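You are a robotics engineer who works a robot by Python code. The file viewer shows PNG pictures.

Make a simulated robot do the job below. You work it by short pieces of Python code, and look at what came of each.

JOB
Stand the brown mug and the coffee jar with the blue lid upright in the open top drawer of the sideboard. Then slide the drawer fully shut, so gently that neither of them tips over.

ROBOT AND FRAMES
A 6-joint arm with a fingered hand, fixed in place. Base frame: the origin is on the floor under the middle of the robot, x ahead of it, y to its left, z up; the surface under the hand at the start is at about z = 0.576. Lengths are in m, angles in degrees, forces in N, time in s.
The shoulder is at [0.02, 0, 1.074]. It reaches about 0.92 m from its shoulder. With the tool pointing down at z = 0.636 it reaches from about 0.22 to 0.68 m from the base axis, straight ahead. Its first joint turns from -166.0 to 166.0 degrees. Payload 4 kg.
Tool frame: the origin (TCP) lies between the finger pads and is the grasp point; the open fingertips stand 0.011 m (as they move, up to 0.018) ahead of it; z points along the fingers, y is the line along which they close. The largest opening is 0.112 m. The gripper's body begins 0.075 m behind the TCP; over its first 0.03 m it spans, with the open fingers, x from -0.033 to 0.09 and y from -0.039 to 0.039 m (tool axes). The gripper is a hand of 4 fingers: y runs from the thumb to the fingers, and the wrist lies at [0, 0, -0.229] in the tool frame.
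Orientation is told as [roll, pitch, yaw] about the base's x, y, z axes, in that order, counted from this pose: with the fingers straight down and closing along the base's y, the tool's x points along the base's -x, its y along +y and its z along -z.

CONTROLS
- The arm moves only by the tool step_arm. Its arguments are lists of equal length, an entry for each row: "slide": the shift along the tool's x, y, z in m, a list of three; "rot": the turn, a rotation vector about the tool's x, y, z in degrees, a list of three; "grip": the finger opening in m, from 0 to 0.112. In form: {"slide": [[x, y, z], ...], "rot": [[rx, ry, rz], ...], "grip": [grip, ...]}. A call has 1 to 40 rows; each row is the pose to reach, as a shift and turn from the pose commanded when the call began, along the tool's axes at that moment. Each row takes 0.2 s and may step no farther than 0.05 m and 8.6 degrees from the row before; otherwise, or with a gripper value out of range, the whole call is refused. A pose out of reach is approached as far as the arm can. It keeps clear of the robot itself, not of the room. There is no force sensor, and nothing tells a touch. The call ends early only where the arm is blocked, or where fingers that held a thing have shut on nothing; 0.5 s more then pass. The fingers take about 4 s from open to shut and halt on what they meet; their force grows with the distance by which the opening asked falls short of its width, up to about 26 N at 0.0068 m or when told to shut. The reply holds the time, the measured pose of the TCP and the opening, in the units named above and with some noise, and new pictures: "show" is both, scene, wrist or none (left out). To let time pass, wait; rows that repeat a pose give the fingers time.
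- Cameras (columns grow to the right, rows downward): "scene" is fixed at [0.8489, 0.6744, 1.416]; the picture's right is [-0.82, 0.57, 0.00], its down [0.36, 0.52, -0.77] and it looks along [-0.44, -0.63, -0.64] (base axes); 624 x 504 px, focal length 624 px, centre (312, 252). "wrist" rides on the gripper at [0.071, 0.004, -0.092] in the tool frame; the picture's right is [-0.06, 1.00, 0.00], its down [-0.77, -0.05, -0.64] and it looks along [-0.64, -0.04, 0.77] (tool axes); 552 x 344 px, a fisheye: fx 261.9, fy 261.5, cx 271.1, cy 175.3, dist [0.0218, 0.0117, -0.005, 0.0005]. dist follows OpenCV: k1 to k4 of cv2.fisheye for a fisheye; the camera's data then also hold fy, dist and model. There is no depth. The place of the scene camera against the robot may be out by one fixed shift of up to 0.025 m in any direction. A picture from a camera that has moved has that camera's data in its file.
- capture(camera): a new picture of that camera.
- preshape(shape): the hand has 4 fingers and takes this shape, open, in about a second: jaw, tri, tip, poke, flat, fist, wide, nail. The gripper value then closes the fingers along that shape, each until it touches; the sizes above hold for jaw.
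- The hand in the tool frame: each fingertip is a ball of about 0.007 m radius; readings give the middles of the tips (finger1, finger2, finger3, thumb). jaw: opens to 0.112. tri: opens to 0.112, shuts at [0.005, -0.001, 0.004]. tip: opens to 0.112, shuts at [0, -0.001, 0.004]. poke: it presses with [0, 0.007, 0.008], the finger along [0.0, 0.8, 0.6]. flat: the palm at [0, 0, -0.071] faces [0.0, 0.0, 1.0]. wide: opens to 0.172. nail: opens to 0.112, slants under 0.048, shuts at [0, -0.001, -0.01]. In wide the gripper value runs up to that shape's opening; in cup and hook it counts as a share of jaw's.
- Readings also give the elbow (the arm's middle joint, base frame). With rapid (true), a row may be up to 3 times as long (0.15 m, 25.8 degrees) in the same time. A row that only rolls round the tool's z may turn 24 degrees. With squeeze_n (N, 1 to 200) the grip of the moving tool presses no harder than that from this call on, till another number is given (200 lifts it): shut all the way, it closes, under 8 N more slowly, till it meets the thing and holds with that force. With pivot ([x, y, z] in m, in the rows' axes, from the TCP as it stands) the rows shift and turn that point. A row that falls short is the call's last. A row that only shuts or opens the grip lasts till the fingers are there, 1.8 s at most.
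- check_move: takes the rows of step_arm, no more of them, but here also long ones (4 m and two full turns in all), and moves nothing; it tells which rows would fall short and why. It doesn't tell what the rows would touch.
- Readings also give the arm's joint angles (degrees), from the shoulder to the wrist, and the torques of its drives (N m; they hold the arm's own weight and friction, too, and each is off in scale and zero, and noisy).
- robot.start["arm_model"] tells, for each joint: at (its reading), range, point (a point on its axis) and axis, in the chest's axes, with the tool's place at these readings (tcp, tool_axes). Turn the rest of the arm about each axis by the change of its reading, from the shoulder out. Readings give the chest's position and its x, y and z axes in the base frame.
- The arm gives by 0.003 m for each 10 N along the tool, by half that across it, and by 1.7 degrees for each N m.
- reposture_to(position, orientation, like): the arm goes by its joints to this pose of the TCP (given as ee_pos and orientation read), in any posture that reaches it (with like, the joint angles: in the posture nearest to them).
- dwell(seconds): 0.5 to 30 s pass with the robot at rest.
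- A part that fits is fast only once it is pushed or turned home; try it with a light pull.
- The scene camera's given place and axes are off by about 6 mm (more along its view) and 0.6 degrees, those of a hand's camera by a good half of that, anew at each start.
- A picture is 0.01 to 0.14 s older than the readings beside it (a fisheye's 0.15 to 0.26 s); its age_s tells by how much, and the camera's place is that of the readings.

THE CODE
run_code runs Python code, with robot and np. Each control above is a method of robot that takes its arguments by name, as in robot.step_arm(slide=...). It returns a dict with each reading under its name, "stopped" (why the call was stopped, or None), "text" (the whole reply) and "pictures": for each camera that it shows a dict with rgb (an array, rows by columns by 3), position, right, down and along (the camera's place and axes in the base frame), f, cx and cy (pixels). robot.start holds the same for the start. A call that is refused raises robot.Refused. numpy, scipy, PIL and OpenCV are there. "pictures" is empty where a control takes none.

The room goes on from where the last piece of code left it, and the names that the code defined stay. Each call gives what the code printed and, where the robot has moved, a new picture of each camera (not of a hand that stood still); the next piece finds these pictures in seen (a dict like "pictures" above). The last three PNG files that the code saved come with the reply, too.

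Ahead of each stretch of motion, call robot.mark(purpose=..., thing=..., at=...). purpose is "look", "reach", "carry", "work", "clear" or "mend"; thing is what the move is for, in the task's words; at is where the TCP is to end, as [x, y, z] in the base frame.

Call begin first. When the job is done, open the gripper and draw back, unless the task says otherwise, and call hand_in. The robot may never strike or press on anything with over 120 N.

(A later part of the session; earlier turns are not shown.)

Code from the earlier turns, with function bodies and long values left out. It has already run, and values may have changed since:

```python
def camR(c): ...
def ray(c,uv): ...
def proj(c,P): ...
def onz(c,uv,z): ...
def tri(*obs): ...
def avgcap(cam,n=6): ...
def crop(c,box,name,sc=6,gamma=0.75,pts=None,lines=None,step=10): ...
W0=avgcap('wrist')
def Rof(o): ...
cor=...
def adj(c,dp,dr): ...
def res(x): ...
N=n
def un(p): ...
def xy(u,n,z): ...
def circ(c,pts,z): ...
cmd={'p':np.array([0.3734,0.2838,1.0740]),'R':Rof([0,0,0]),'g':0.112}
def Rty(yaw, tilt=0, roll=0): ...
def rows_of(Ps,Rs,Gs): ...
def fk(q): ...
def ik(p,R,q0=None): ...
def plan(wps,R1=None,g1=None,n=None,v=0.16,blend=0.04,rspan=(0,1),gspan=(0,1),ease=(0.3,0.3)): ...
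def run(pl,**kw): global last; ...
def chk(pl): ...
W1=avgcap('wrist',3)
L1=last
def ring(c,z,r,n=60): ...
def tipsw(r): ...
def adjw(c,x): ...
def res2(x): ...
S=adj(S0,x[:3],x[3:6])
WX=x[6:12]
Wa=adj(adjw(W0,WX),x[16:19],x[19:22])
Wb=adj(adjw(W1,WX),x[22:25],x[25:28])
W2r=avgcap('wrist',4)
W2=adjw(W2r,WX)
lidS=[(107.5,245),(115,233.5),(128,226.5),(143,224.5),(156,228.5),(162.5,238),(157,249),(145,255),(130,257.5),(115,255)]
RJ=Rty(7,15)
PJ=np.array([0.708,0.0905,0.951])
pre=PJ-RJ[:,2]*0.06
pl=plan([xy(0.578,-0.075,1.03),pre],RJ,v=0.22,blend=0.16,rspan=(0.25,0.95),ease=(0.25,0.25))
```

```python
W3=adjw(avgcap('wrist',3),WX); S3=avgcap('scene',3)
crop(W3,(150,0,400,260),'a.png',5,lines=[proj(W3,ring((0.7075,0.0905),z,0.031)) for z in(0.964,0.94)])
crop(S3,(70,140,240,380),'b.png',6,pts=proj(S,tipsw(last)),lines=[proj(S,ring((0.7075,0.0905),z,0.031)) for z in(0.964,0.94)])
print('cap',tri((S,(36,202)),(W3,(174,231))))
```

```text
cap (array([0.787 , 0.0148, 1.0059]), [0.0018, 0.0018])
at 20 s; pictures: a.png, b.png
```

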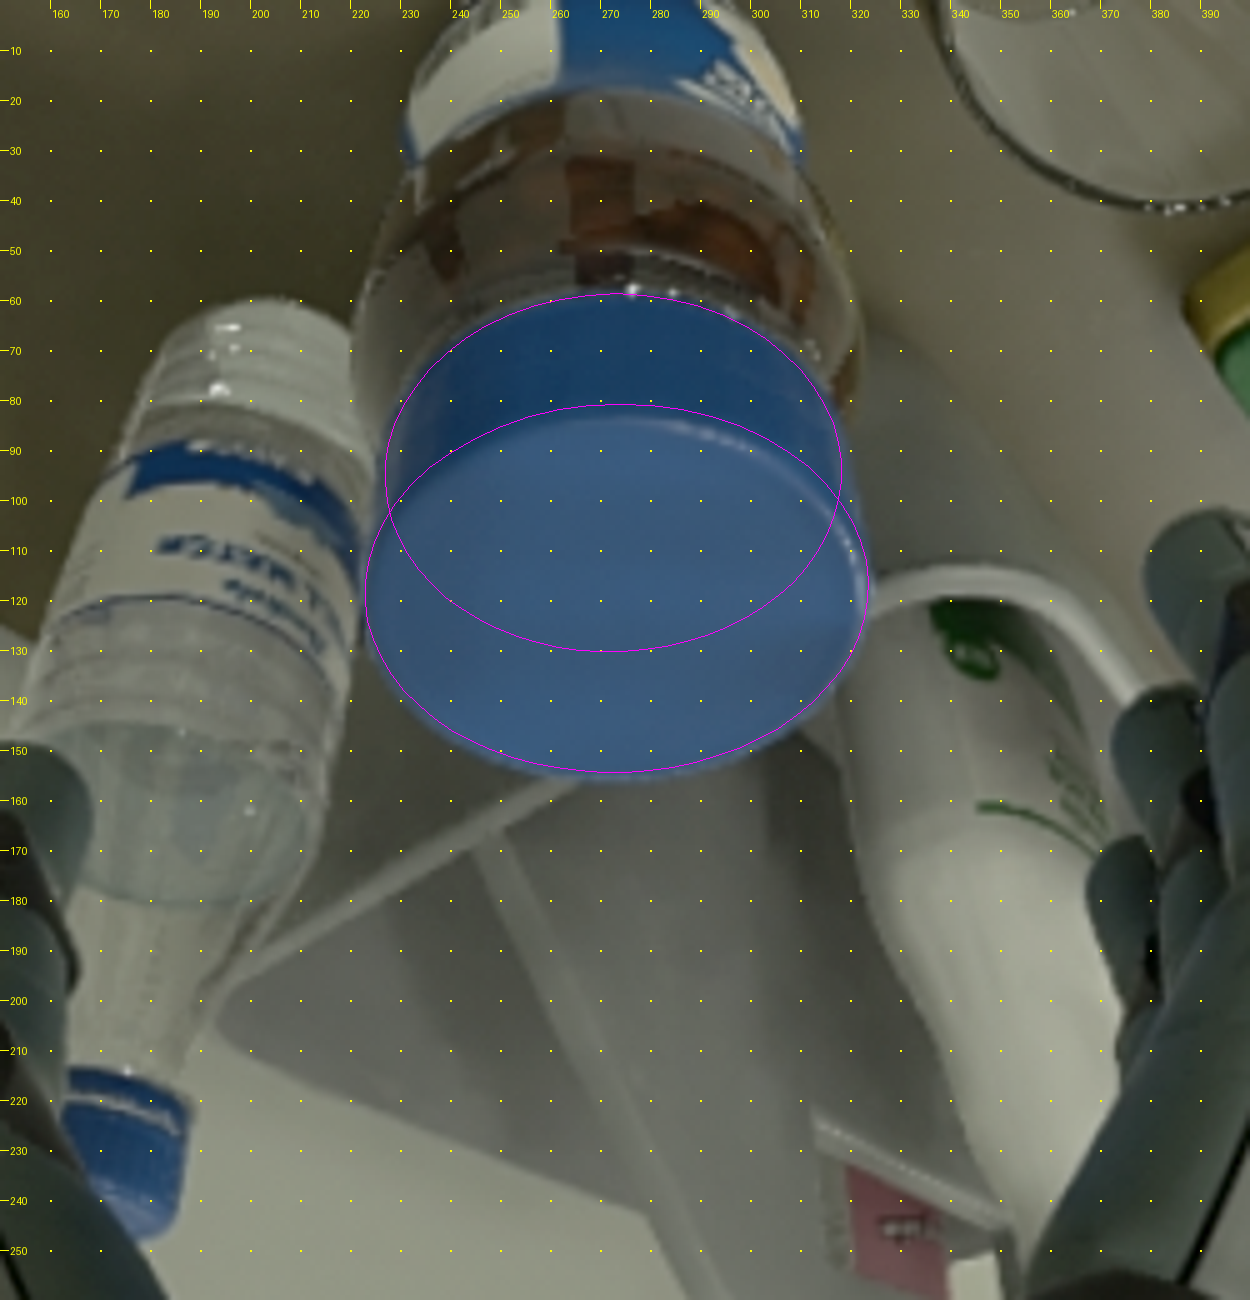

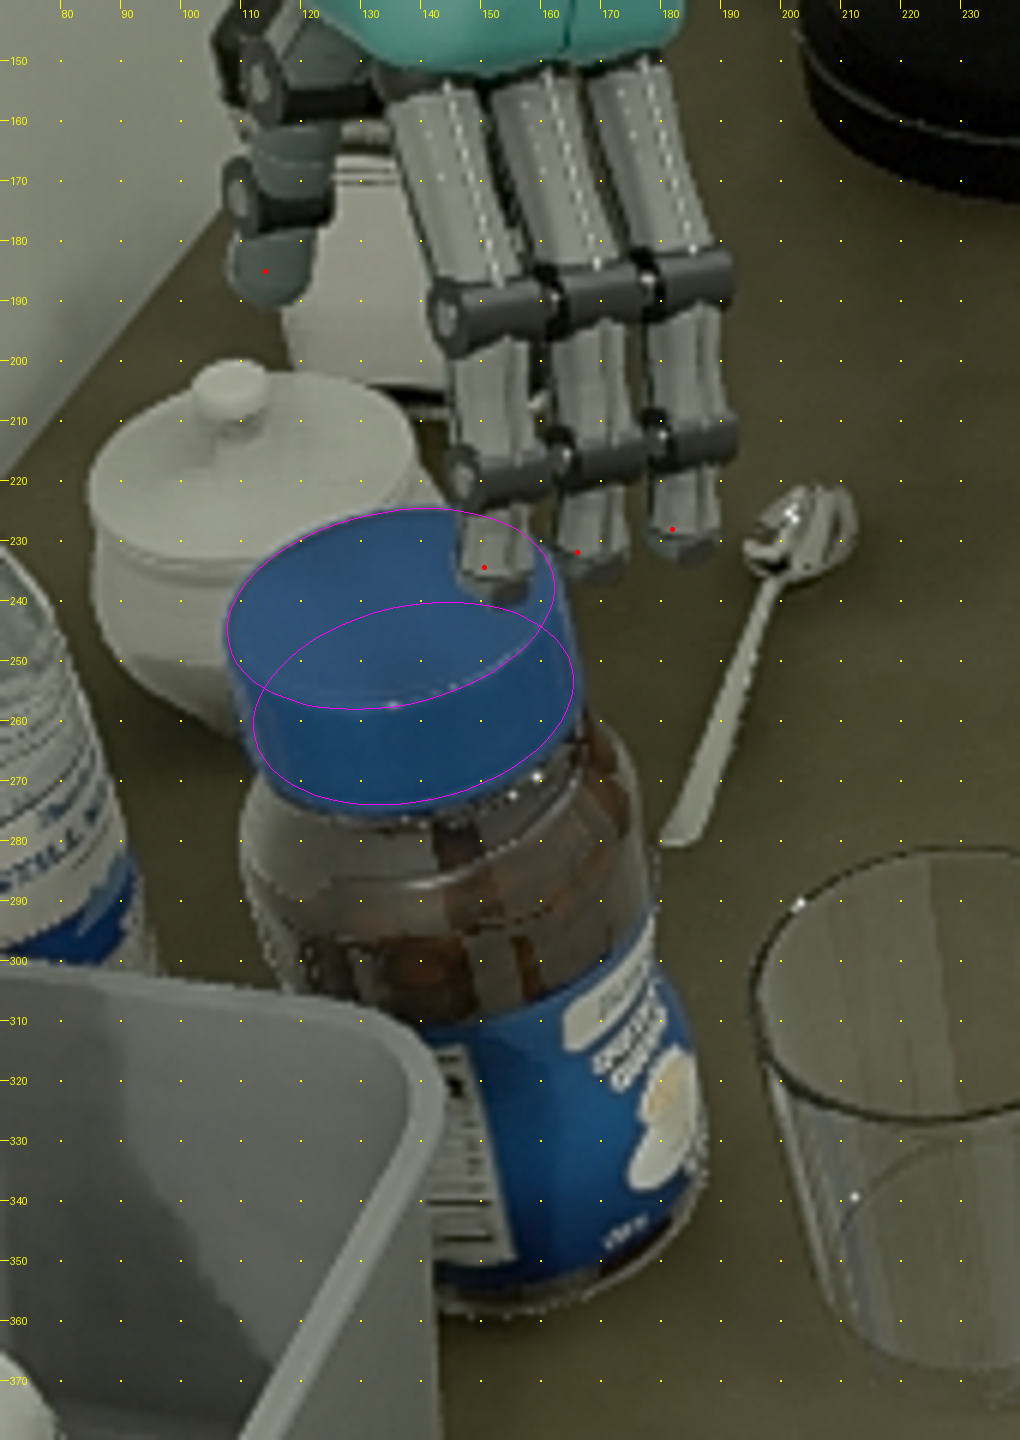

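```python
PJ=np.array([0.7072,0.0903,0.9540])
robot.mark(purpose='reach',thing='coffee jar with the blue lid',at=list(map(float,PJ)))
Ps,Rs,Gs=plan([PJ],RJ,g1=0.086,n=6)
Ps+= [Ps[-1]]*2; Rs+=[Rs[-1]]*2; Gs+=[0.080,0.042]
run((Ps,Rs,Gs),squeeze_n=20)
```

```text
time: 23.9
ee_pos: [0.7064, 0.0906, 0.954]
orientation: [0.1, -15.0, 6.8]
finger_gap: 0.0554
shape: jaw
fingertips: [[0.0191, 0.0297, 0.0038], [-0.0002, 0.0373, 0.0031], [-0.0186, 0.0332, 0.0042], [0.0001, -0.0369, 0.003]]
joint angles: [-7.5, 55.9, 0.0, 57.7, 0.1, 51.4, -89.5]
joint torques: [0.31, -25.14, 0.22, -6.24, 0.15, -0.31, 0.16]
elbow: [0.3605, 0.0457, 1.2627]
joints allow a turn about the tool's z of: [260.0, -80.0]
chest position: [0.0001, -0.001, 1.074]
chest axes: [[1.0, 0.0, 0.0], [0.0, 1.0, 0.0], [0.0, 0.0, 1.0]]
stopped None err [-0.0008  0.0003  0.    ] rows 8
at 24 s; pictures: scene, wrist
```

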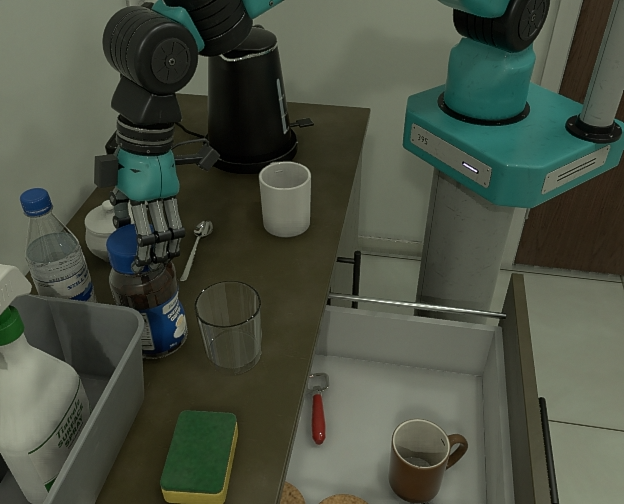

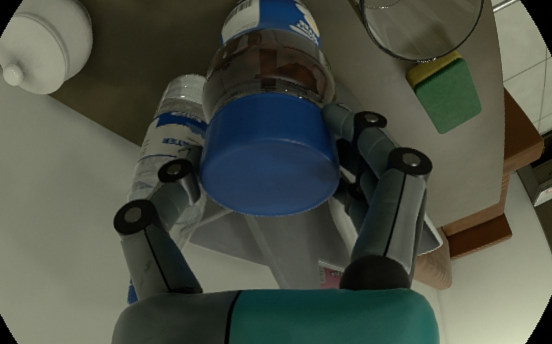

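```python
WJ=seen['wrist']
pj=xy(0.452,-0.105,0.730)
robot.mark(purpose='carry',thing='coffee jar with the blue lid',at=list(map(float,pj)))
pl=plan([[0.7065,0.090,0.985],[0.693,0.082,1.07]],n=8,ease=(0.5,0.25))
chk(pl); run(pl)
```

```text
every row is in reach
fingertips at the last pose, as now bent (base frame): [[0.672, 0.11, 1.061], [0.689, 0.119, 1.066], [0.708, 0.117, 1.071], [0.698, 0.045, 1.067]]
time: 25.9
ee_pos: [0.6935, 0.0813, 1.0695]
orientation: [0.0, -15.0, 6.8]
finger_gap: 0.0551
shape: jaw
fingertips: [[0.0191, 0.0297, 0.0038], [0.0002, 0.0357, 0.004], [-0.0194, 0.0321, 0.0045], [-0.0002, -0.0383, 0.003]]
joint angles: [-6.9, 48.5, 0.0, 51.1, -0.1, 65.4, -90.0]
joint torques: [-0.68, -26.7, 0.31, -8.72, -0.13, -0.57, 0.14]
elbow: [0.3336, 0.0346, 1.3025]
joints allow a turn about the tool's z of: [260.0, -80.0]
chest position: [0.0002, -0.001, 1.074]
chest axes: [[1.0, 0.0, -0.0001], [0.0, 1.0, 0.0], [0.0001, 0.0, 1.0]]
stopped None err [ 0.0005 -0.0007 -0.0005] rows 8
at 26 s; pictures: scene, wrist
```

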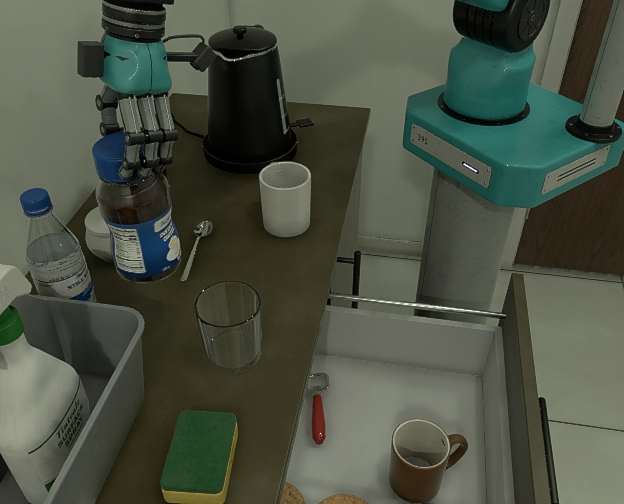

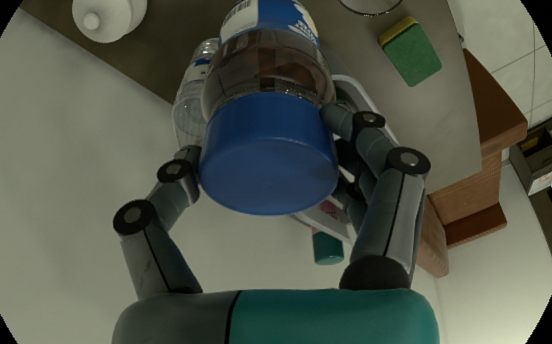

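```python
WJ2=seen['wrist']
pl=plan([[0.56,0.115,1.07],xy(0.452,-0.105,1.04),xy(0.452,-0.105,0.748)],Rty(33,15),v=0.17,blend=[0.07,0.09],rspan=(0.03,0.6),ease=(0.25,0.3))
print(np.array([un(p) for p in pl[0]]))
chk(pl); run(pl)
```

```text
[[ 0.5459 -0.4309  1.07  ]
 [ 0.542  -0.4244  1.07  ]
 [ 0.5356 -0.4137  1.07  ]
 [ 0.5266 -0.3987  1.07  ]
 [ 0.515  -0.3793  1.07  ]
 [ 0.5016 -0.3553  1.0697]
 [ 0.4885 -0.3263  1.0684]
 [ 0.4782 -0.2956  1.066 ]
 [ 0.4712 -0.2641  1.0625]
 [ 0.4669 -0.2322  1.0581]
 [ 0.4632 -0.2003  1.0536]
 [ 0.4595 -0.1688  1.047 ]
 [ 0.4561 -0.1401  1.0325]
 [ 0.4536 -0.1187  1.0085]
 [ 0.4523 -0.1077  0.9782]
 [ 0.452  -0.105   0.9459]
 [ 0.452  -0.105   0.9134]
 [ 0.452  -0.105   0.8809]
 [ 0.452  -0.105   0.8498]
 [ 0.452  -0.105   0.8228]
 [ 0.452  -0.105   0.7999]
 [ 0.452  -0.105   0.7812]
 [ 0.452  -0.105   0.7667]
 [ 0.452  -0.105   0.7563]
 [ 0.452  -0.105   0.7501]
 [ 0.452  -0.105   0.748 ]]
every row is in reach
fingertips at the last pose, as now bent (base frame): [[0.362, 0.262, 0.739], [0.375, 0.277, 0.744], [0.392, 0.284, 0.748], [0.415, 0.215, 0.745]]
time: 31.7
ee_pos: [0.3927, 0.2463, 0.7471]
orientation: [-0.1, -14.9, 33.1]
finger_gap: 0.0551
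shape: jaw
fingertips: [[0.0191, 0.0297, 0.0038], [0.0002, 0.0357, 0.004], [-0.0194, 0.0321, 0.0045], [-0.0002, -0.0383, 0.003]]
joint angles: [-33.7, 54.7, 0.0, 123.0, 0.3, -12.7, -89.4]
joint torques: [-0.86, -21.77, 0.2, -1.78, -0.01, -0.67, 0.14]
elbow: [0.3025, 0.1879, 1.2675]
joints allow a turn about the tool's z of: [260.0, -80.0]
chest position: [0.0002, -0.001, 1.074]
chest axes: [[1.0, 0.0, -0.0001], [0.0, 1.0, 0.0], [0.0001, 0.0, 1.0]]
stopped None err [-0.0007  0.0002 -0.0009] rows 26
at 32 s; pictures: scene, wrist
```

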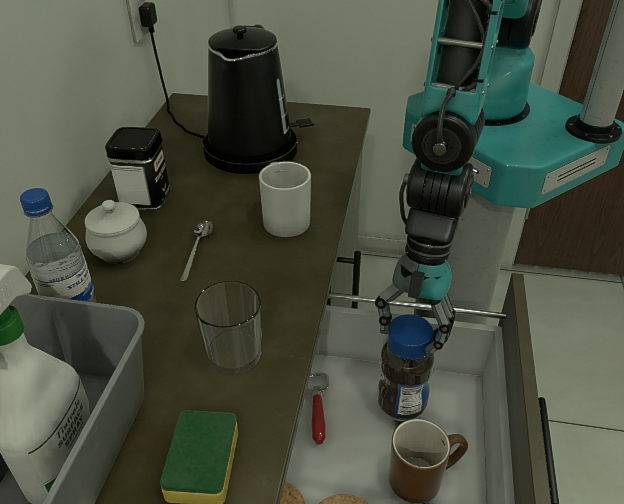

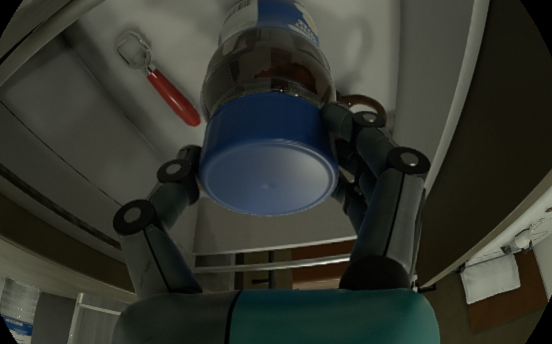

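```python
run(plan([xy(0.452,-0.105,0.729)],n=5,ease=(0.2,0.6)))
```

```text
time: 33.2
ee_pos: [0.394, 0.2465, 0.7287]
orientation: [-0.1, -14.9, 33.1]
finger_gap: 0.0551
shape: jaw
fingertips: [[0.0191, 0.0297, 0.0038], [0.0002, 0.0357, 0.004], [-0.0194, 0.0321, 0.0045], [-0.0002, -0.0383, 0.003]]
joint angles: [-33.6, 57.5, 0.0, 121.8, 0.2, -14.2, -89.5]
joint torques: [-1.21, -21.48, 0.27, -1.78, 0.05, -0.65, 0.16]
elbow: [0.3104, 0.1937, 1.2506]
joints allow a turn about the tool's z of: [260.0, -80.0]
chest position: [0.0001, -0.001, 1.074]
chest axes: [[1.0, 0.0, 0.0], [0.0, 1.0, 0.0], [0.0, 0.0, 1.0]]
stopped None err [ 0.0006  0.0004 -0.0003] rows 5
at 33 s; pictures: scene, wrist
```

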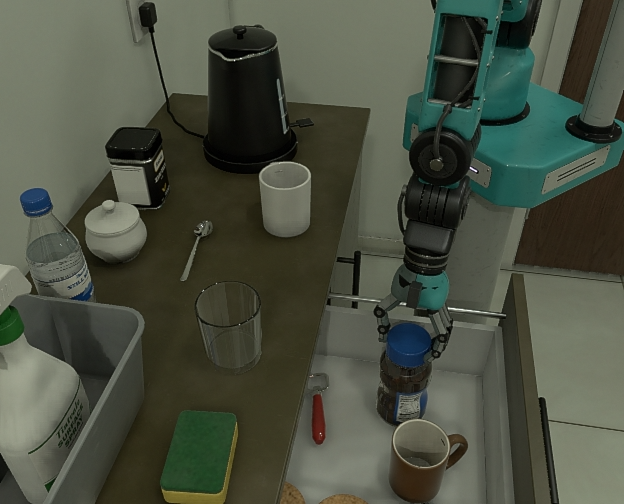

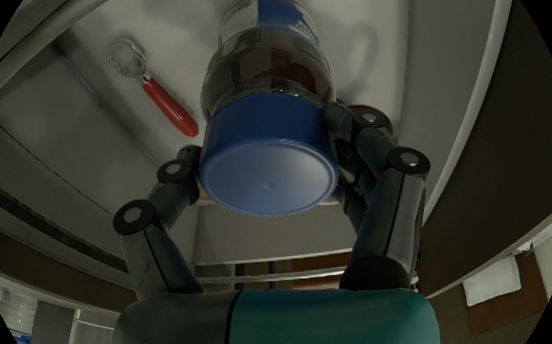

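```python
run(plan([xy(0.452,-0.105,0.727)],n=2))
```

```text
time: 33.9
ee_pos: [0.3938, 0.2463, 0.7284]
orientation: [-0.1, -14.9, 33.1]
finger_gap: 0.0551
shape: jaw
fingertips: [[0.0191, 0.0297, 0.0038], [0.0002, 0.0357, 0.004], [-0.0194, 0.0321, 0.0045], [-0.0002, -0.0383, 0.003]]
joint angles: [-33.6, 57.6, 0.0, 121.9, 0.2, -14.4, -89.5]
joint torques: [-0.71, -20.04, 0.35, -0.99, 0.25, -0.2, 0.2]
elbow: [0.3104, 0.1937, 1.2506]
joints allow a turn about the tool's z of: [260.0, -80.0]
chest position: [0.0001, -0.001, 1.074]
chest axes: [[1.0, 0.0, 0.0], [0.0, 1.0, 0.0], [0.0, 0.0, 1.0]]
stopped None err [0.0004 0.0002 0.0014] rows 2
at 34 s; pictures: scene, wrist
```

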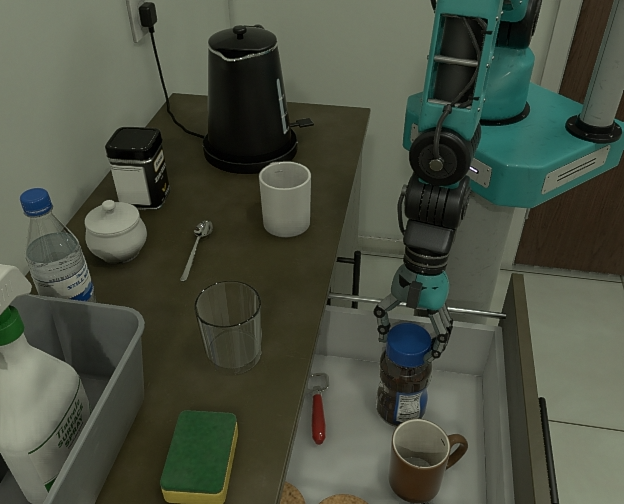

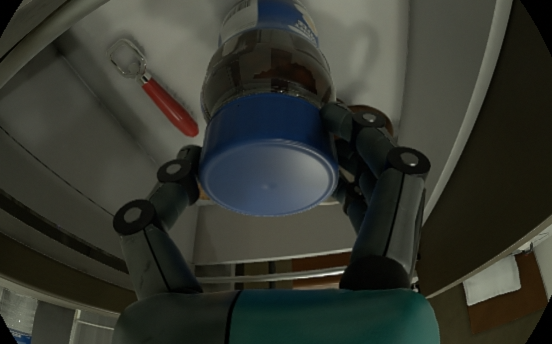

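```python
e=[onz(S,p,0.801) for p in [(370,108.5),(339,240),(303.5,390),(277,500)]]
d=e[-1]-e[0]; print(np.degrees(np.arctan2(d[1],d[0])),[un(p) for p in e])
for z in (0.765,0.77,0.775):
    print('front top',z,[un(onz(S,p,z))[:2] for p in [(511.5,273.5),(523.5,274),(535,500),(550.5,500)]],[un(onz(Wa,p,z))[:2] for p in [(430,121.5),(436.5,116),(333,0),(346,0)]])
for z in (0.65,0.66,0.67):
    print('handle',z,[un(onz(S,p,z))[:2] for p in [(541.5,399),(555,500)]],[un(onz(Wa,p,z))[:2] for p in [(389,32.5),(360,0)]])
print('door handle',un(tri((S,(357.5,252)),(Wa,(130,35)))[0]))
for hd,t in[(-45,50),(-45,55),(-45,60),(-35,55),(-35,60),(-25,55)]:
    q=last['joint angles']
    for n in(0.115,-0.05,-0.225):
        q,e_=ik(xy(0.54,n,0.715),Rty(hd,t),q); print(hd,t,n,q,e_,[un(p).round(2) for p in fk(q)[2][3:6]])
```

```text
45.08981626113862 [array([-0.134 , -0.2306,  0.801 ]), array([ 0.3196, -0.2303,  0.801 ]), array([ 0.6163, -0.2303,  0.801 ]), array([ 0.7605, -0.2308,  0.801 ])]
front top 0.765 [array([0.3117, 0.0419]), array([0.3097, 0.0602]), array([0.6917, 0.0439]), array([0.6887, 0.0607])] [array([0.779 , 0.0402]), array([0.7786, 0.0573]), array([0.4882, 0.0415]), array([0.5014, 0.0557])]
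front top 0.77 [array([0.3176, 0.0405]), array([0.3156, 0.0587]), array([0.6947, 0.0426]), array([0.6917, 0.0592])] [array([0.7745, 0.0396]), array([0.7741, 0.0565]), array([0.4873, 0.0409]), array([0.5003, 0.0549])]
front top 0.775 [array([0.3235, 0.0392]), array([0.3215, 0.0573]), array([0.6977, 0.0412]), array([0.6947, 0.0578])] [array([0.77 , 0.039]), array([0.7696, 0.0557]), array([0.4864, 0.0403]), array([0.4993, 0.0541])]
handle 0.65 [array([0.4566, 0.0988]), array([0.6184, 0.1003])] [array([0.6329, 0.0972]), array([0.544 , 0.0947])]
handle 0.66 [array([0.4647, 0.0958]), array([0.6244, 0.0973])] [array([0.6288, 0.0951]), array([0.5416, 0.0927])]
handle 0.67 [array([0.4729, 0.0928]), array([0.6304, 0.0943])] [array([0.6246, 0.0931]), array([0.5391, 0.0907])]
door handle [ 0.2689 -0.2052  0.7387]
-45 50 0.115 [-82.5  96.2   0.   33.9  79.   51.3 -28.7] 0.0653 [array([0.32, 0.22, 1.  ]), array([0.47, 0.34, 0.88]), array([0.53, 0.28, 0.87])]
-45 50 -0.05 [-66.9  83.    0.   70.9  57.6  32.6  -8.3] 0.0 [array([0.38, 0.13, 1.08]), array([0.5 , 0.18, 0.9 ]), array([0.54, 0.13, 0.86])]
-45 50 -0.225 [-48.   80.7   0.   77.7  52.7  15.9 -15.1] 0.0 [array([0.4 , 0.01, 1.1 ]), array([0.52, 0.01, 0.91]), array([ 0.54, -0.05,  0.86])]
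-45 55 0.115 [-83.7  97.7   0.   33.   81.6  48.5 -29.9] 0.1205 [array([0.31, 0.22, 0.99]), array([0.46, 0.34, 0.87]), array([0.52, 0.29, 0.86])]
-45 55 -0.05 [-68.5  87.2   0.   64.9  64.8  33.9 -12.6] 0.0 [array([0.37, 0.14, 1.06]), array([0.5 , 0.2 , 0.88]), array([0.54, 0.14, 0.85])]
-45 55 -0.225 [-49.7  83.8   0.   74.5  58.1  15.9 -15.6] 0.0 [array([0.4 , 0.02, 1.08]), array([0.52, 0.03, 0.88]), array([ 0.54, -0.04,  0.85])]
-45 60 0.115 [-84.8  99.2   0.   31.9  83.9  45.7 -31.2] 0.1755 [array([0.3 , 0.23, 0.98]), array([0.45, 0.35, 0.86]), array([0.51, 0.29, 0.85])]
-45 60 -0.05 [-70.   92.2   0.   56.8  73.   34.8 -18.8] 0.0 [array([0.36, 0.15, 1.02]), array([0.5 , 0.21, 0.85]), array([0.54, 0.15, 0.83])]
-45 60 -0.225 [-51.3  87.4   0.   70.5  63.6  16.1 -16.7] 0.0 [array([0.4 , 0.03, 1.05]), array([0.52, 0.04, 0.86]), array([ 0.54, -0.03,  0.83])]
-35 55 0.115 [-85.2  99.7   0.   31.2  83.7  44.4 -36.5] 0.0142 [array([0.3 , 0.23, 0.97]), array([0.45, 0.35, 0.85]), array([0.5 , 0.3 , 0.85])]
-35 55 -0.05 [-69.3  83.1   0.   77.9  59.   22.2  -8.2] 0.0 [array([0.37, 0.15, 1.08]), array([0.47, 0.19, 0.88]), array([0.51, 0.13, 0.85])]
-35 55 -0.225 [-49.4  81.    0.   85.1  54.8   3.5 -14.6] 0.0 [array([0.4 , 0.02, 1.1 ]), array([0.49, 0.02, 0.89]), array([ 0.51, -0.04,  0.85])]
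-35 60 0.115 [-86.2 100.    0.   33.5  84.   41.2 -34.3] 0.0644 [array([0.3 , 0.23, 0.97]), array([0.44, 0.36, 0.84]), array([0.49, 0.3 , 0.84])]
-35 60 -0.05 [-70.9  86.8   0.   73.3  64.9  23.1 -10.3] 0.0 [array([0.37, 0.16, 1.06]), array([0.47, 0.2 , 0.86]), array([0.51, 0.15, 0.83])]
-35 60 -0.225 [-51.1  84.2   0.   82.4  59.9   3.4 -13.5] 0.0 [array([0.4 , 0.03, 1.08]), array([0.49, 0.04, 0.87]), array([ 0.51, -0.03,  0.83])]
-25 55 0.115 [-85.9  88.    0.   62.1  65.3  32.6 -15.8] 0.0 [array([0.31, 0.24, 1.05]), array([0.42, 0.33, 0.87]), array([0.48, 0.29, 0.85])]
-25 55 -0.05 [-69.7  80.6   0.   88.   56.1  10.3  -6.8] 0.0 [array([0.37, 0.15, 1.1 ]), array([0.44, 0.18, 0.89]), array([0.48, 0.13, 0.85])]
-25 55 -0.225 [-48.5  79.2   0.   93.7  52.7  -9.2 -15.5] 0.0 [array([0.4 , 0.01, 1.11]), array([0.47, 0.01, 0.89]), array([ 0.48, -0.05,  0.85])]
at 34 s; pictures: none, as the robot has not moved
```

```python
for z in (0.85,0.87,0.89): print('base',onz(S,(484,107),z),'pole',onz(S,(593,127),z))
RP=Rty(-30,50); UP=0.53; ZP=0.732
g_save=cmd['g']; cmd['g']=0.09
up=cmd['p']-cmd['R'][:,2]*0.11
plA=plan([up,xy(UP,0.112,0.84),xy(UP,0.102,ZP)],RP,g1=0.0,n=24,blend=[0.055,0.05],rspan=(0.15,0.92),gspan=(0.14,0.97),ease=(0.22,0.28))
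cmd['g']=g_save
q=last['joint angles']
def handpts(g):
    h=g/2+0.007
    return np.array([[x_,y_,0.011] for x_ in(-.026,.026) for y_ in(h+.007,h-.007)]+[[0,-h-.008,0.011],[.026,.066,-.035],[-.026,.066,-.035],[0,-.066,-.035],[.09,.02,-.075],[.09,-.02,-.075],[-.055,-.04,-.07]])
for p,R,g in zip(*plA):
    q,e_=ik(p,R,q); H=np.array([un(a) for a in p+handpts(g)@R.T])
    dn=np.maximum(0,np.maximum(0.04-H[:,1],H[:,1]-0.059)); dz=np.maximum(0,H[:,2]-0.772)
    print(un(p).round(3),round(g,3),q,e_,'front',np.hypot(dn,dz).min().round(3),'handle',np.hypot(H[:,1]-0.096,H[:,2]-0.66).min().round(3))
chk(plA)
chk(([xy(UP,n,ZP) for n in np.linspace(0.102,-0.23,8)],[RP]*8,[0.0]*8))
```

```text
base [-0.055  -0.0596  0.85  ] pole [-0.1603  0.1135  0.85  ]
base [-0.0229 -0.0337  0.87  ] pole [-0.1245  0.1332  0.87  ]
base [ 0.0093 -0.0079  0.89  ] pole [-0.0887  0.153   0.89  ]
[ 0.451 -0.105  0.729] 0.09 [-33.5  57.5   0.  122.    0.1 -14.5 -89.5] 0.0 front 0.073 handle 0.148
[ 0.45  -0.105  0.735] 0.09 [-33.5  56.5   0.  122.7   0.1 -14.2 -89.5] 0.0 front 0.073 handle 0.15
[ 0.447 -0.104  0.746] 0.09 [-33.5  54.8   0.  123.9   0.1 -13.7 -89.5] 0.0 front 0.072 handle 0.154
[ 0.443 -0.103  0.761] 0.09 [-33.5  52.4   0.  125.4   0.1 -12.9 -89.5] 0.0 front 0.073 handle 0.16
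[ 0.438 -0.102  0.779] 0.09 [-33.5  49.3   0.  127.3   0.1 -11.6 -89.5] 0.0 front 0.078 handle 0.17
[ 0.434 -0.098  0.801] 0.085 [-35.5  45.7   0.  130.1   2.4 -12.2 -84.5] 0.0 front 0.079 handle 0.182
[ 0.434 -0.087  0.821] 0.079 [-40.   42.8   0.  132.2   6.7 -12.8 -75.5] 0.0 front 0.076 handle 0.189
[ 0.44  -0.068  0.832] 0.073 [-46.   41.7   0.  132.4  11.7 -12.2 -65. ] 0.0 front 0.067 handle 0.186
[ 0.45  -0.048  0.835] 0.067 [-52.3  42.5   0.  130.9  17.  -10.7 -54.4] 0.0 front 0.055 handle 0.178
[ 0.46  -0.027  0.836] 0.061 [-58.1  43.9   0.  128.5  21.9  -8.  -44.8] 0.0 front 0.044 handle 0.17
[ 0.47  -0.007  0.836] 0.055 [-63.4  45.6   0.  125.3  26.5  -4.1 -36.4] 0.0 front 0.039 handle 0.163
[0.481 0.013 0.837] 0.049 [-68.   47.6   0.  121.1  30.6   0.8 -29.4] 0.0 front 0.039 handle 0.157
[0.491 0.034 0.838] 0.043 [-72.   49.9   0.  116.2  34.5   6.4 -23.9] 0.0 front 0.04 handle 0.153
[0.501 0.054 0.838] 0.037 [-75.4  52.5   0.  110.4  38.4  12.4 -19.7] 0.0 front 0.044 handle 0.152
[0.511 0.075 0.838] 0.031 [-78.4  55.5   0.  103.7  42.5  18.7 -16.9] 0.0 front 0.053 handle 0.151
[0.521 0.094 0.832] 0.025 [-80.8  59.7   0.   95.9  46.8  24.6 -15.2] 0.0 front 0.056 handle 0.146
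[0.528 0.106 0.815] 0.019 [-82.4  65.1   0.   88.1  51.1  29.  -13.6] 0.0 front 0.047 handle 0.13
[0.53  0.108 0.793] 0.013 [-83.1  70.4   0.   81.9  54.7  31.9 -11.8] 0.0 front 0.036 handle 0.109
[0.53  0.106 0.774] 0.008 [-83.4  74.9   0.   76.6  57.8  34.2 -10.8] 0.0 front 0.028 handle 0.089
[0.53  0.105 0.759] 0.004 [-83.5  78.    0.   73.1  59.5  35.4 -10.3] 0.0 front 0.022 handle 0.074
[0.53  0.103 0.747] 0.001 [-83.4  79.5   0.   72.   59.2  35.   -9.9] 0.0 front 0.02 handle 0.062
[0.53  0.103 0.739] 0.0 [-83.3  80.6   0.   71.2  59.   34.8  -9.6] 0.0 front 0.019 handle 0.054
[0.53  0.102 0.734] 0.0 [-83.3  81.3   0.   70.7  58.9  34.7  -9.5] 0.0 front 0.019 handle 0.049
[0.53  0.102 0.732] 0.0 [-83.3  81.5   0.   70.5  58.8  34.7  -9.5] 0.0 front 0.019 handle 0.047
every row is in reach
fingertips at the last pose, as now bent (base frame): [[0.309, 0.478, 0.715], [0.322, 0.477, 0.729], [0.332, 0.467, 0.743], [0.285, 0.413, 0.73]]
every row is in reach
fingertips at the last pose, as now bent (base frame): [[0.544, 0.244, 0.715], [0.558, 0.243, 0.729], [0.567, 0.233, 0.743], [0.52, 0.179, 0.73]]
at 34 s; pictures: scene, wrist
```

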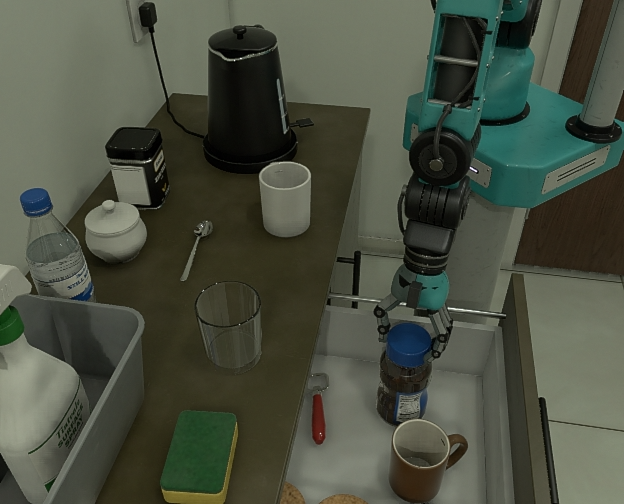

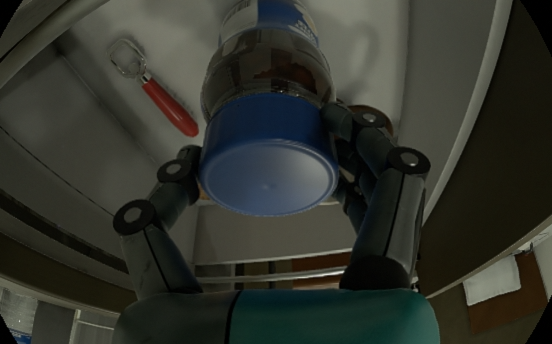

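```python
robot.mark(purpose='clear',thing='coffee jar with the blue lid',at=list(map(float,cmd['p'])))
run(([cmd['p']]*2,[cmd['R']]*2,[0.068,0.09]))
Ps,Rs,Gs=plA; Gs=[g if g>0.006 else 0.0 for g in Gs]
robot.mark(purpose='reach',thing='top drawer of the sideboard',at=list(map(float,Ps[-1])))
run((Ps,Rs,Gs))
```

```text
time: 36.0
ee_pos: [0.3922, 0.2462, 0.7257]
orientation: [-0.1, -14.9, 33.1]
finger_gap: 0.0889
shape: jaw
fingertips: [[0.0184, 0.0511, 0.0047], [-0.0001, 0.0525, 0.0049], [-0.0183, 0.051, 0.0051], [-0.0002, -0.0533, 0.0028]]
joint angles: [-33.6, 57.9, 0.0, 121.7, 0.2, -14.5, -89.5]
joint torques: [-0.47, -19.99, 0.17, -1.41, -0.01, -0.24, 0.14]
elbow: [0.311, 0.1929, 1.2479]
joints allow a turn about the tool's z of: [260.0, -80.0]
chest position: [0.0001, -0.001, 1.074]
chest axes: [[1.0, 0.0, 0.0], [0.0, 1.0, 0.0], [0.0, 0.0, 1.0]]
stopped None err [-0.0012  0.0001 -0.0013] rows 2
time: 41.3
ee_pos: [0.3016, 0.4473, 0.7328]
orientation: [-0.1, -50.1, -29.8]
finger_gap: 0.0
shape: jaw
fingertips: [[0.0187, 0.0008, 0.0032], [-0.0002, 0.0067, 0.0053], [-0.0191, 0.0015, 0.0034], [-0.0001, -0.0037, 0.0026]]
joint angles: [-83.4, 81.5, 0.0, 70.7, 58.9, 34.6, -9.4]
joint torques: [-0.77, -24.66, 0.11, -3.0, 1.11, -0.26, 0.17]
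elbow: [0.0663, 0.39, 1.0954]
joints allow a turn about the tool's z of: [180.0, -160.0]
chest position: [0.0001, -0.001, 1.074]
chest axes: [[1.0, 0.0, 0.0], [0.0, 1.0, 0.0], [0.0, 0.0, 1.0]]
stopped None err [-0.0002 -0.0001  0.0008] rows 24
at 41 s; pictures: scene, wrist
```

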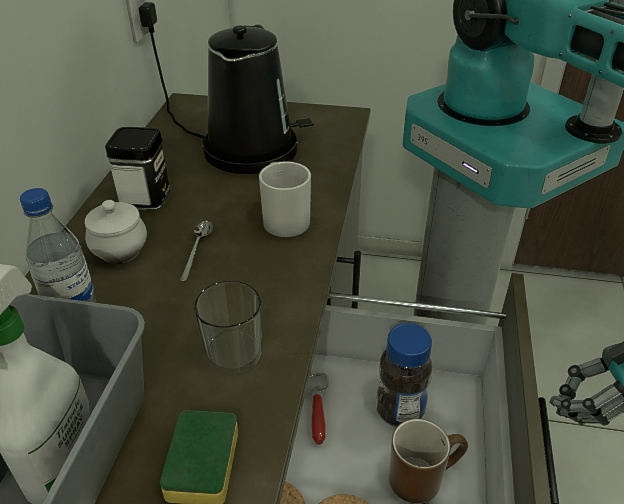

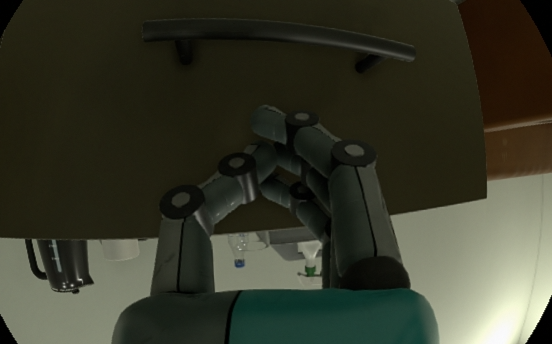

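```python
S4=avgcap('scene',3); W4=adjw(avgcap('wrist',3),WX)
def ln(n,z,u0=0.4,u1=0.9): return np.array([xy(u,n,z) for u in np.linspace(u0,u1,30)])
crop(W2,(0,150,200,344),'a.png',6,gamma=0.5,lines=[proj(W2,ln(-0.23,0.80)),proj(W2,ln(-0.26,0.742))])
crop(S4,(360,300,500,504),'b.png',6,lines=[proj(S,ring(xy(0.453,-0.105,0)[:2],0.739,0.031)),proj(S,ring(xy(0.453,-0.105,0)[:2],0.576,0.038))])
print(W2['position'],un(W2['position']))
for p in [(60,238),(140,238),(250,233),(420,211),(486,198)]:
    o,d=ray(W4,p); print(un(o+d*(0.058-o@N)/(d@N)))
print('handle ends',un(tri((S,(541.5,399)),(W4,(143,31)))[0]),un(tri((Wa,(389,32.5)),(W4,(415,53)))[0]))
```

```text
[0.3888 0.3406 0.7618] [ 0.5157 -0.035   0.7618]
[0.3913 0.058  0.772 ]
[0.4509 0.058  0.7723]
[0.5211 0.058  0.7728]
[0.6612 0.058  0.7721]
[0.7671 0.058  0.7713]
handle ends [0.4634 0.0963 0.6585] [0.6309 0.0964 0.6577]
at 41 s; pictures: a.png, b.png
```

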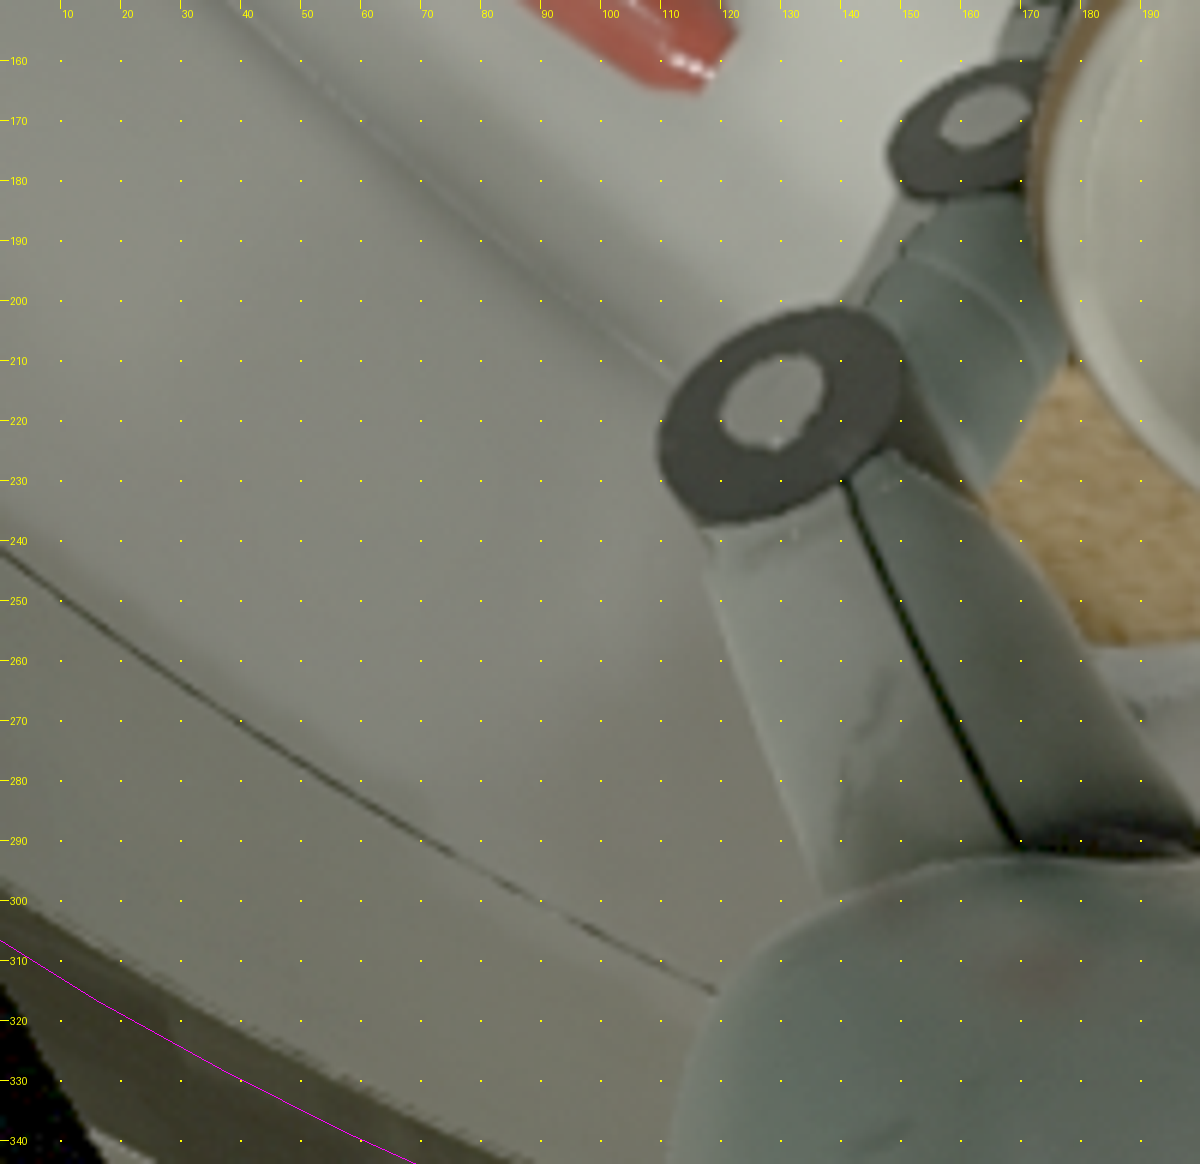

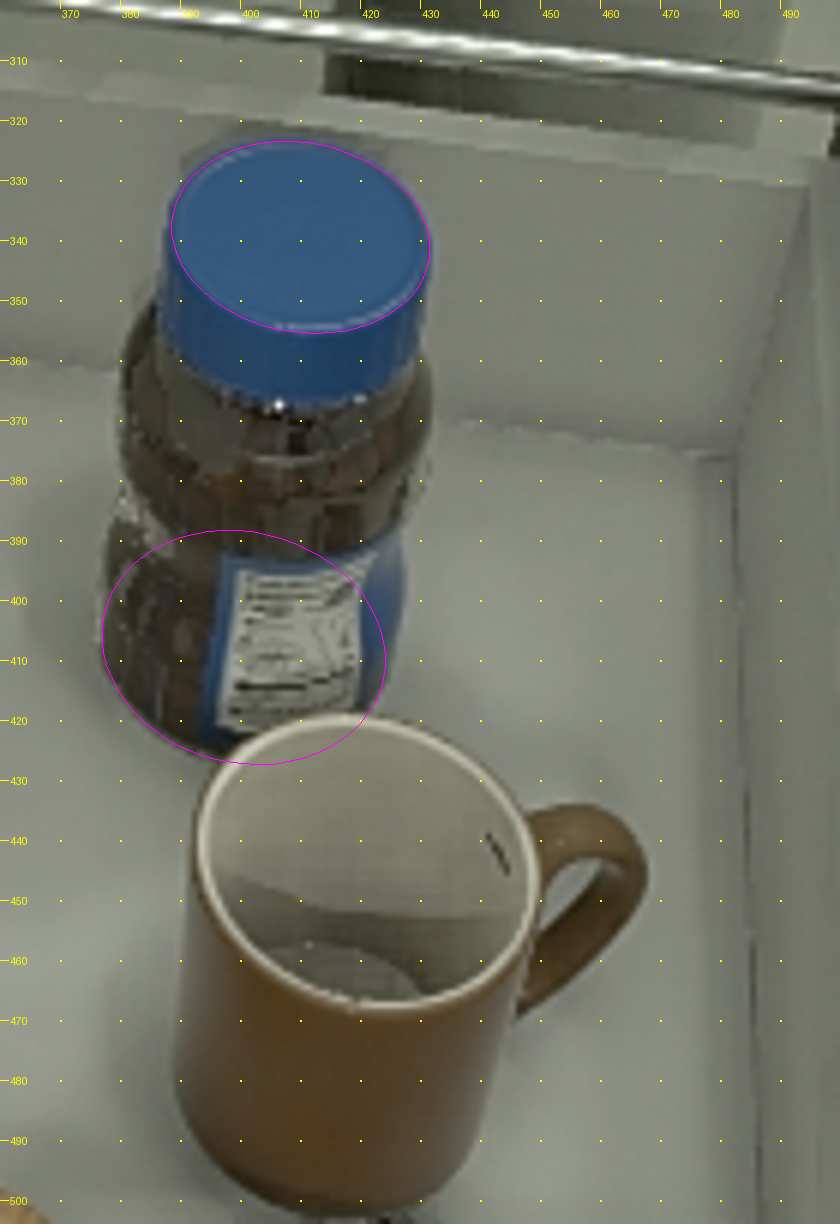

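```python
def onn(c,p,n):
    o,d=ray(c,p); return un(o+d*(n-o@N)/(d@N))
for name,p in [('thin line',(40,270.5)),('band low',(30,317)),('band low',(60,333)),('band up',(20,341))]:
    print(name,[onn(W2,p,n).round(3) for n in(-0.23,-0.26,-0.315,-0.65)])
# picture taken as the jar was set down: same pixels, camera from that pose
Rt=Rof([-0.1,-14.9,33.1]); Rw=Rof(L1['orientation']).T@camR(W1); tw=Rof(L1['orientation']).T@(W1['position']-np.array(L1['ee_pos']))
Wj=dict(W1); Wj['position']=np.array([0.3938,0.2463,0.7284])+Rt@tw; Wj['right'],Wj['down'],Wj['along']=(Rt@Rw).T; Wj=adjw(Wj,WX)
print(un(Wj['position']))
for n,z in[(-0.23,0.80),(-0.23,0.775),(-0.26,0.755),(-0.26,0.74),(-0.315,0.72),(-0.315,0.685)]:
    q=proj(Wj,ln(n,z)); print(n,z,[round(float(np.interp(u_,q[:,0],q[:,1])),1) for u_ in(0,50,100)])
crop(W0,(120,40,340,200),'a.png',7,gamma=0.55,lines=[proj(Wa,ln(-0.23,0.80,0.3,0.5)),proj(Wa,ln(-0.23,0.775,0.3,0.5)),proj(Wa,ln(-0.26,0.73,0.3,0.5))])
```

```text
thin line [array([ 0.536, -0.23 ,  0.709]), array([ 0.54 , -0.26 ,  0.701]), array([ 0.545, -0.315,  0.686]), array([ 0.581, -0.65 ,  0.596])]
band low [array([ 0.543, -0.23 ,  0.74 ]), array([ 0.547, -0.26 ,  0.737]), array([ 0.555, -0.315,  0.731]), array([ 0.602, -0.65 ,  0.694])]
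band low [array([ 0.565, -0.23 ,  0.74 ]), array([ 0.573, -0.26 ,  0.737]), array([ 0.587, -0.315,  0.731]), array([ 0.672, -0.65 ,  0.694])]
band up [array([ 0.543, -0.23 ,  0.757]), array([ 0.547, -0.26 ,  0.757]), array([ 0.555, -0.315,  0.755]), array([ 0.601, -0.65 ,  0.747])]
[ 0.36   -0.0827  0.8017]
-0.23 0.8 [285.3, 303.5, 317.3]
-0.23 0.775 [230.3, 256.8, 278.5]
-0.26 0.755 [202.9, 233.7, 259.5]
-0.26 0.74 [177.0, 209.7, 239.8]
-0.315 0.72 [173.1, 208.7, 239.0]
-0.315 0.685 [133.5, 165.6, 203.9]
at 41 s; pictures: a.png
```

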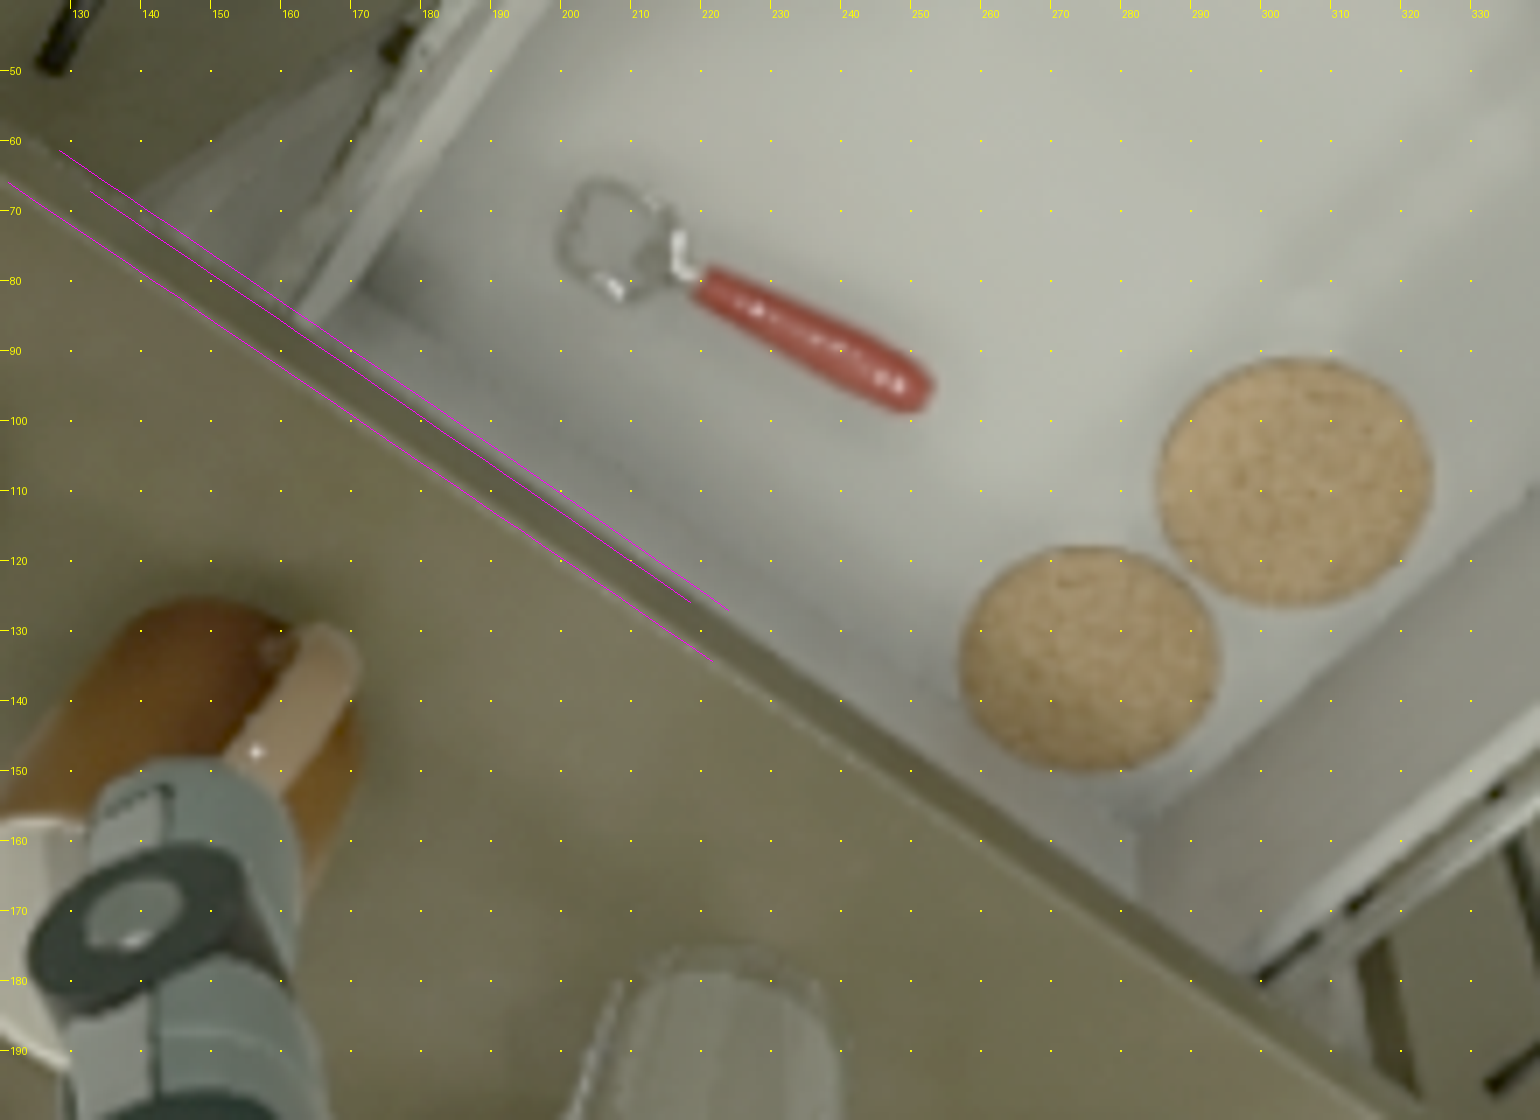

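```python
robot.mark(purpose='work',thing='top drawer of the sideboard',at=list(map(float,xy(UP,-0.224,ZP))))
run(plan([xy(UP,-0.195,ZP)],n=40,ease=(0.3,0.25)))
```

```text
time: 49.4
ee_pos: [0.51, 0.2389, 0.732]
orientation: [-0.2, -50.1, -29.6]
finger_gap: 0.0
shape: jaw
fingertips: [[0.0194, 0.0019, 0.0042], [-0.0002, 0.0067, 0.0053], [-0.0186, 0.0024, 0.0035], [0.0002, -0.005, 0.0019]]
joint angles: [-51.2, 74.3, 0.0, 96.2, 49.2, -0.7, -13.2]
joint torques: [2.08, -23.02, 0.44, -1.42, 2.33, -0.12, 0.17]
elbow: [0.2582, 0.2978, 1.1456]
joints allow a turn about the tool's z of: [180.0, -150.0]
chest position: [0.0001, -0.0009, 1.074]
chest axes: [[1.0, 0.0, 0.0], [0.0, 1.0, -0.0001], [0.0, 0.0001, 1.0]]
stopped None err [-0.0022  0.0011 -0.    ] rows 40
at 49 s; pictures: scene, wrist
```

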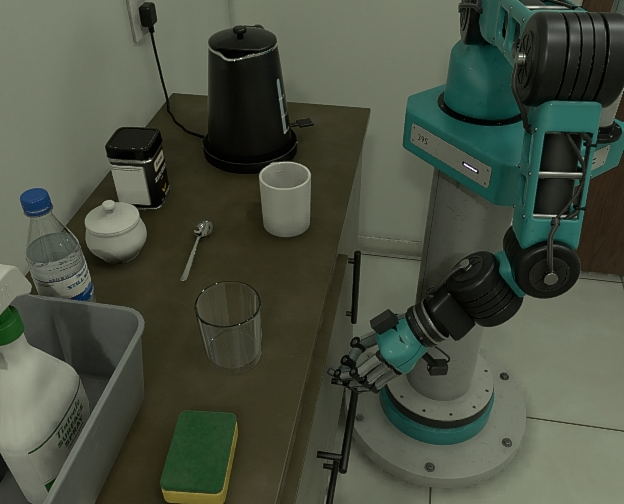

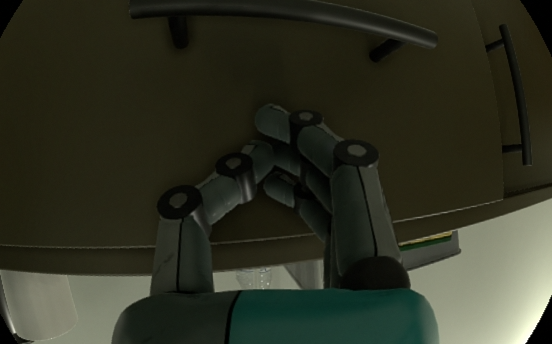

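```python
S5=avgcap('scene',4); W5=adjw(avgcap('wrist',4),WX); print(un(last['ee_pos']))
crop(S5,(260,230,440,504),'a.png',6,gamma=0.6)
crop(W5,(380,0,552,260),'b.png',6,gamma=0.45)
```

```text
[ 0.5292 -0.1927  0.732 ]
at 49 s; pictures: a.png, b.png
```

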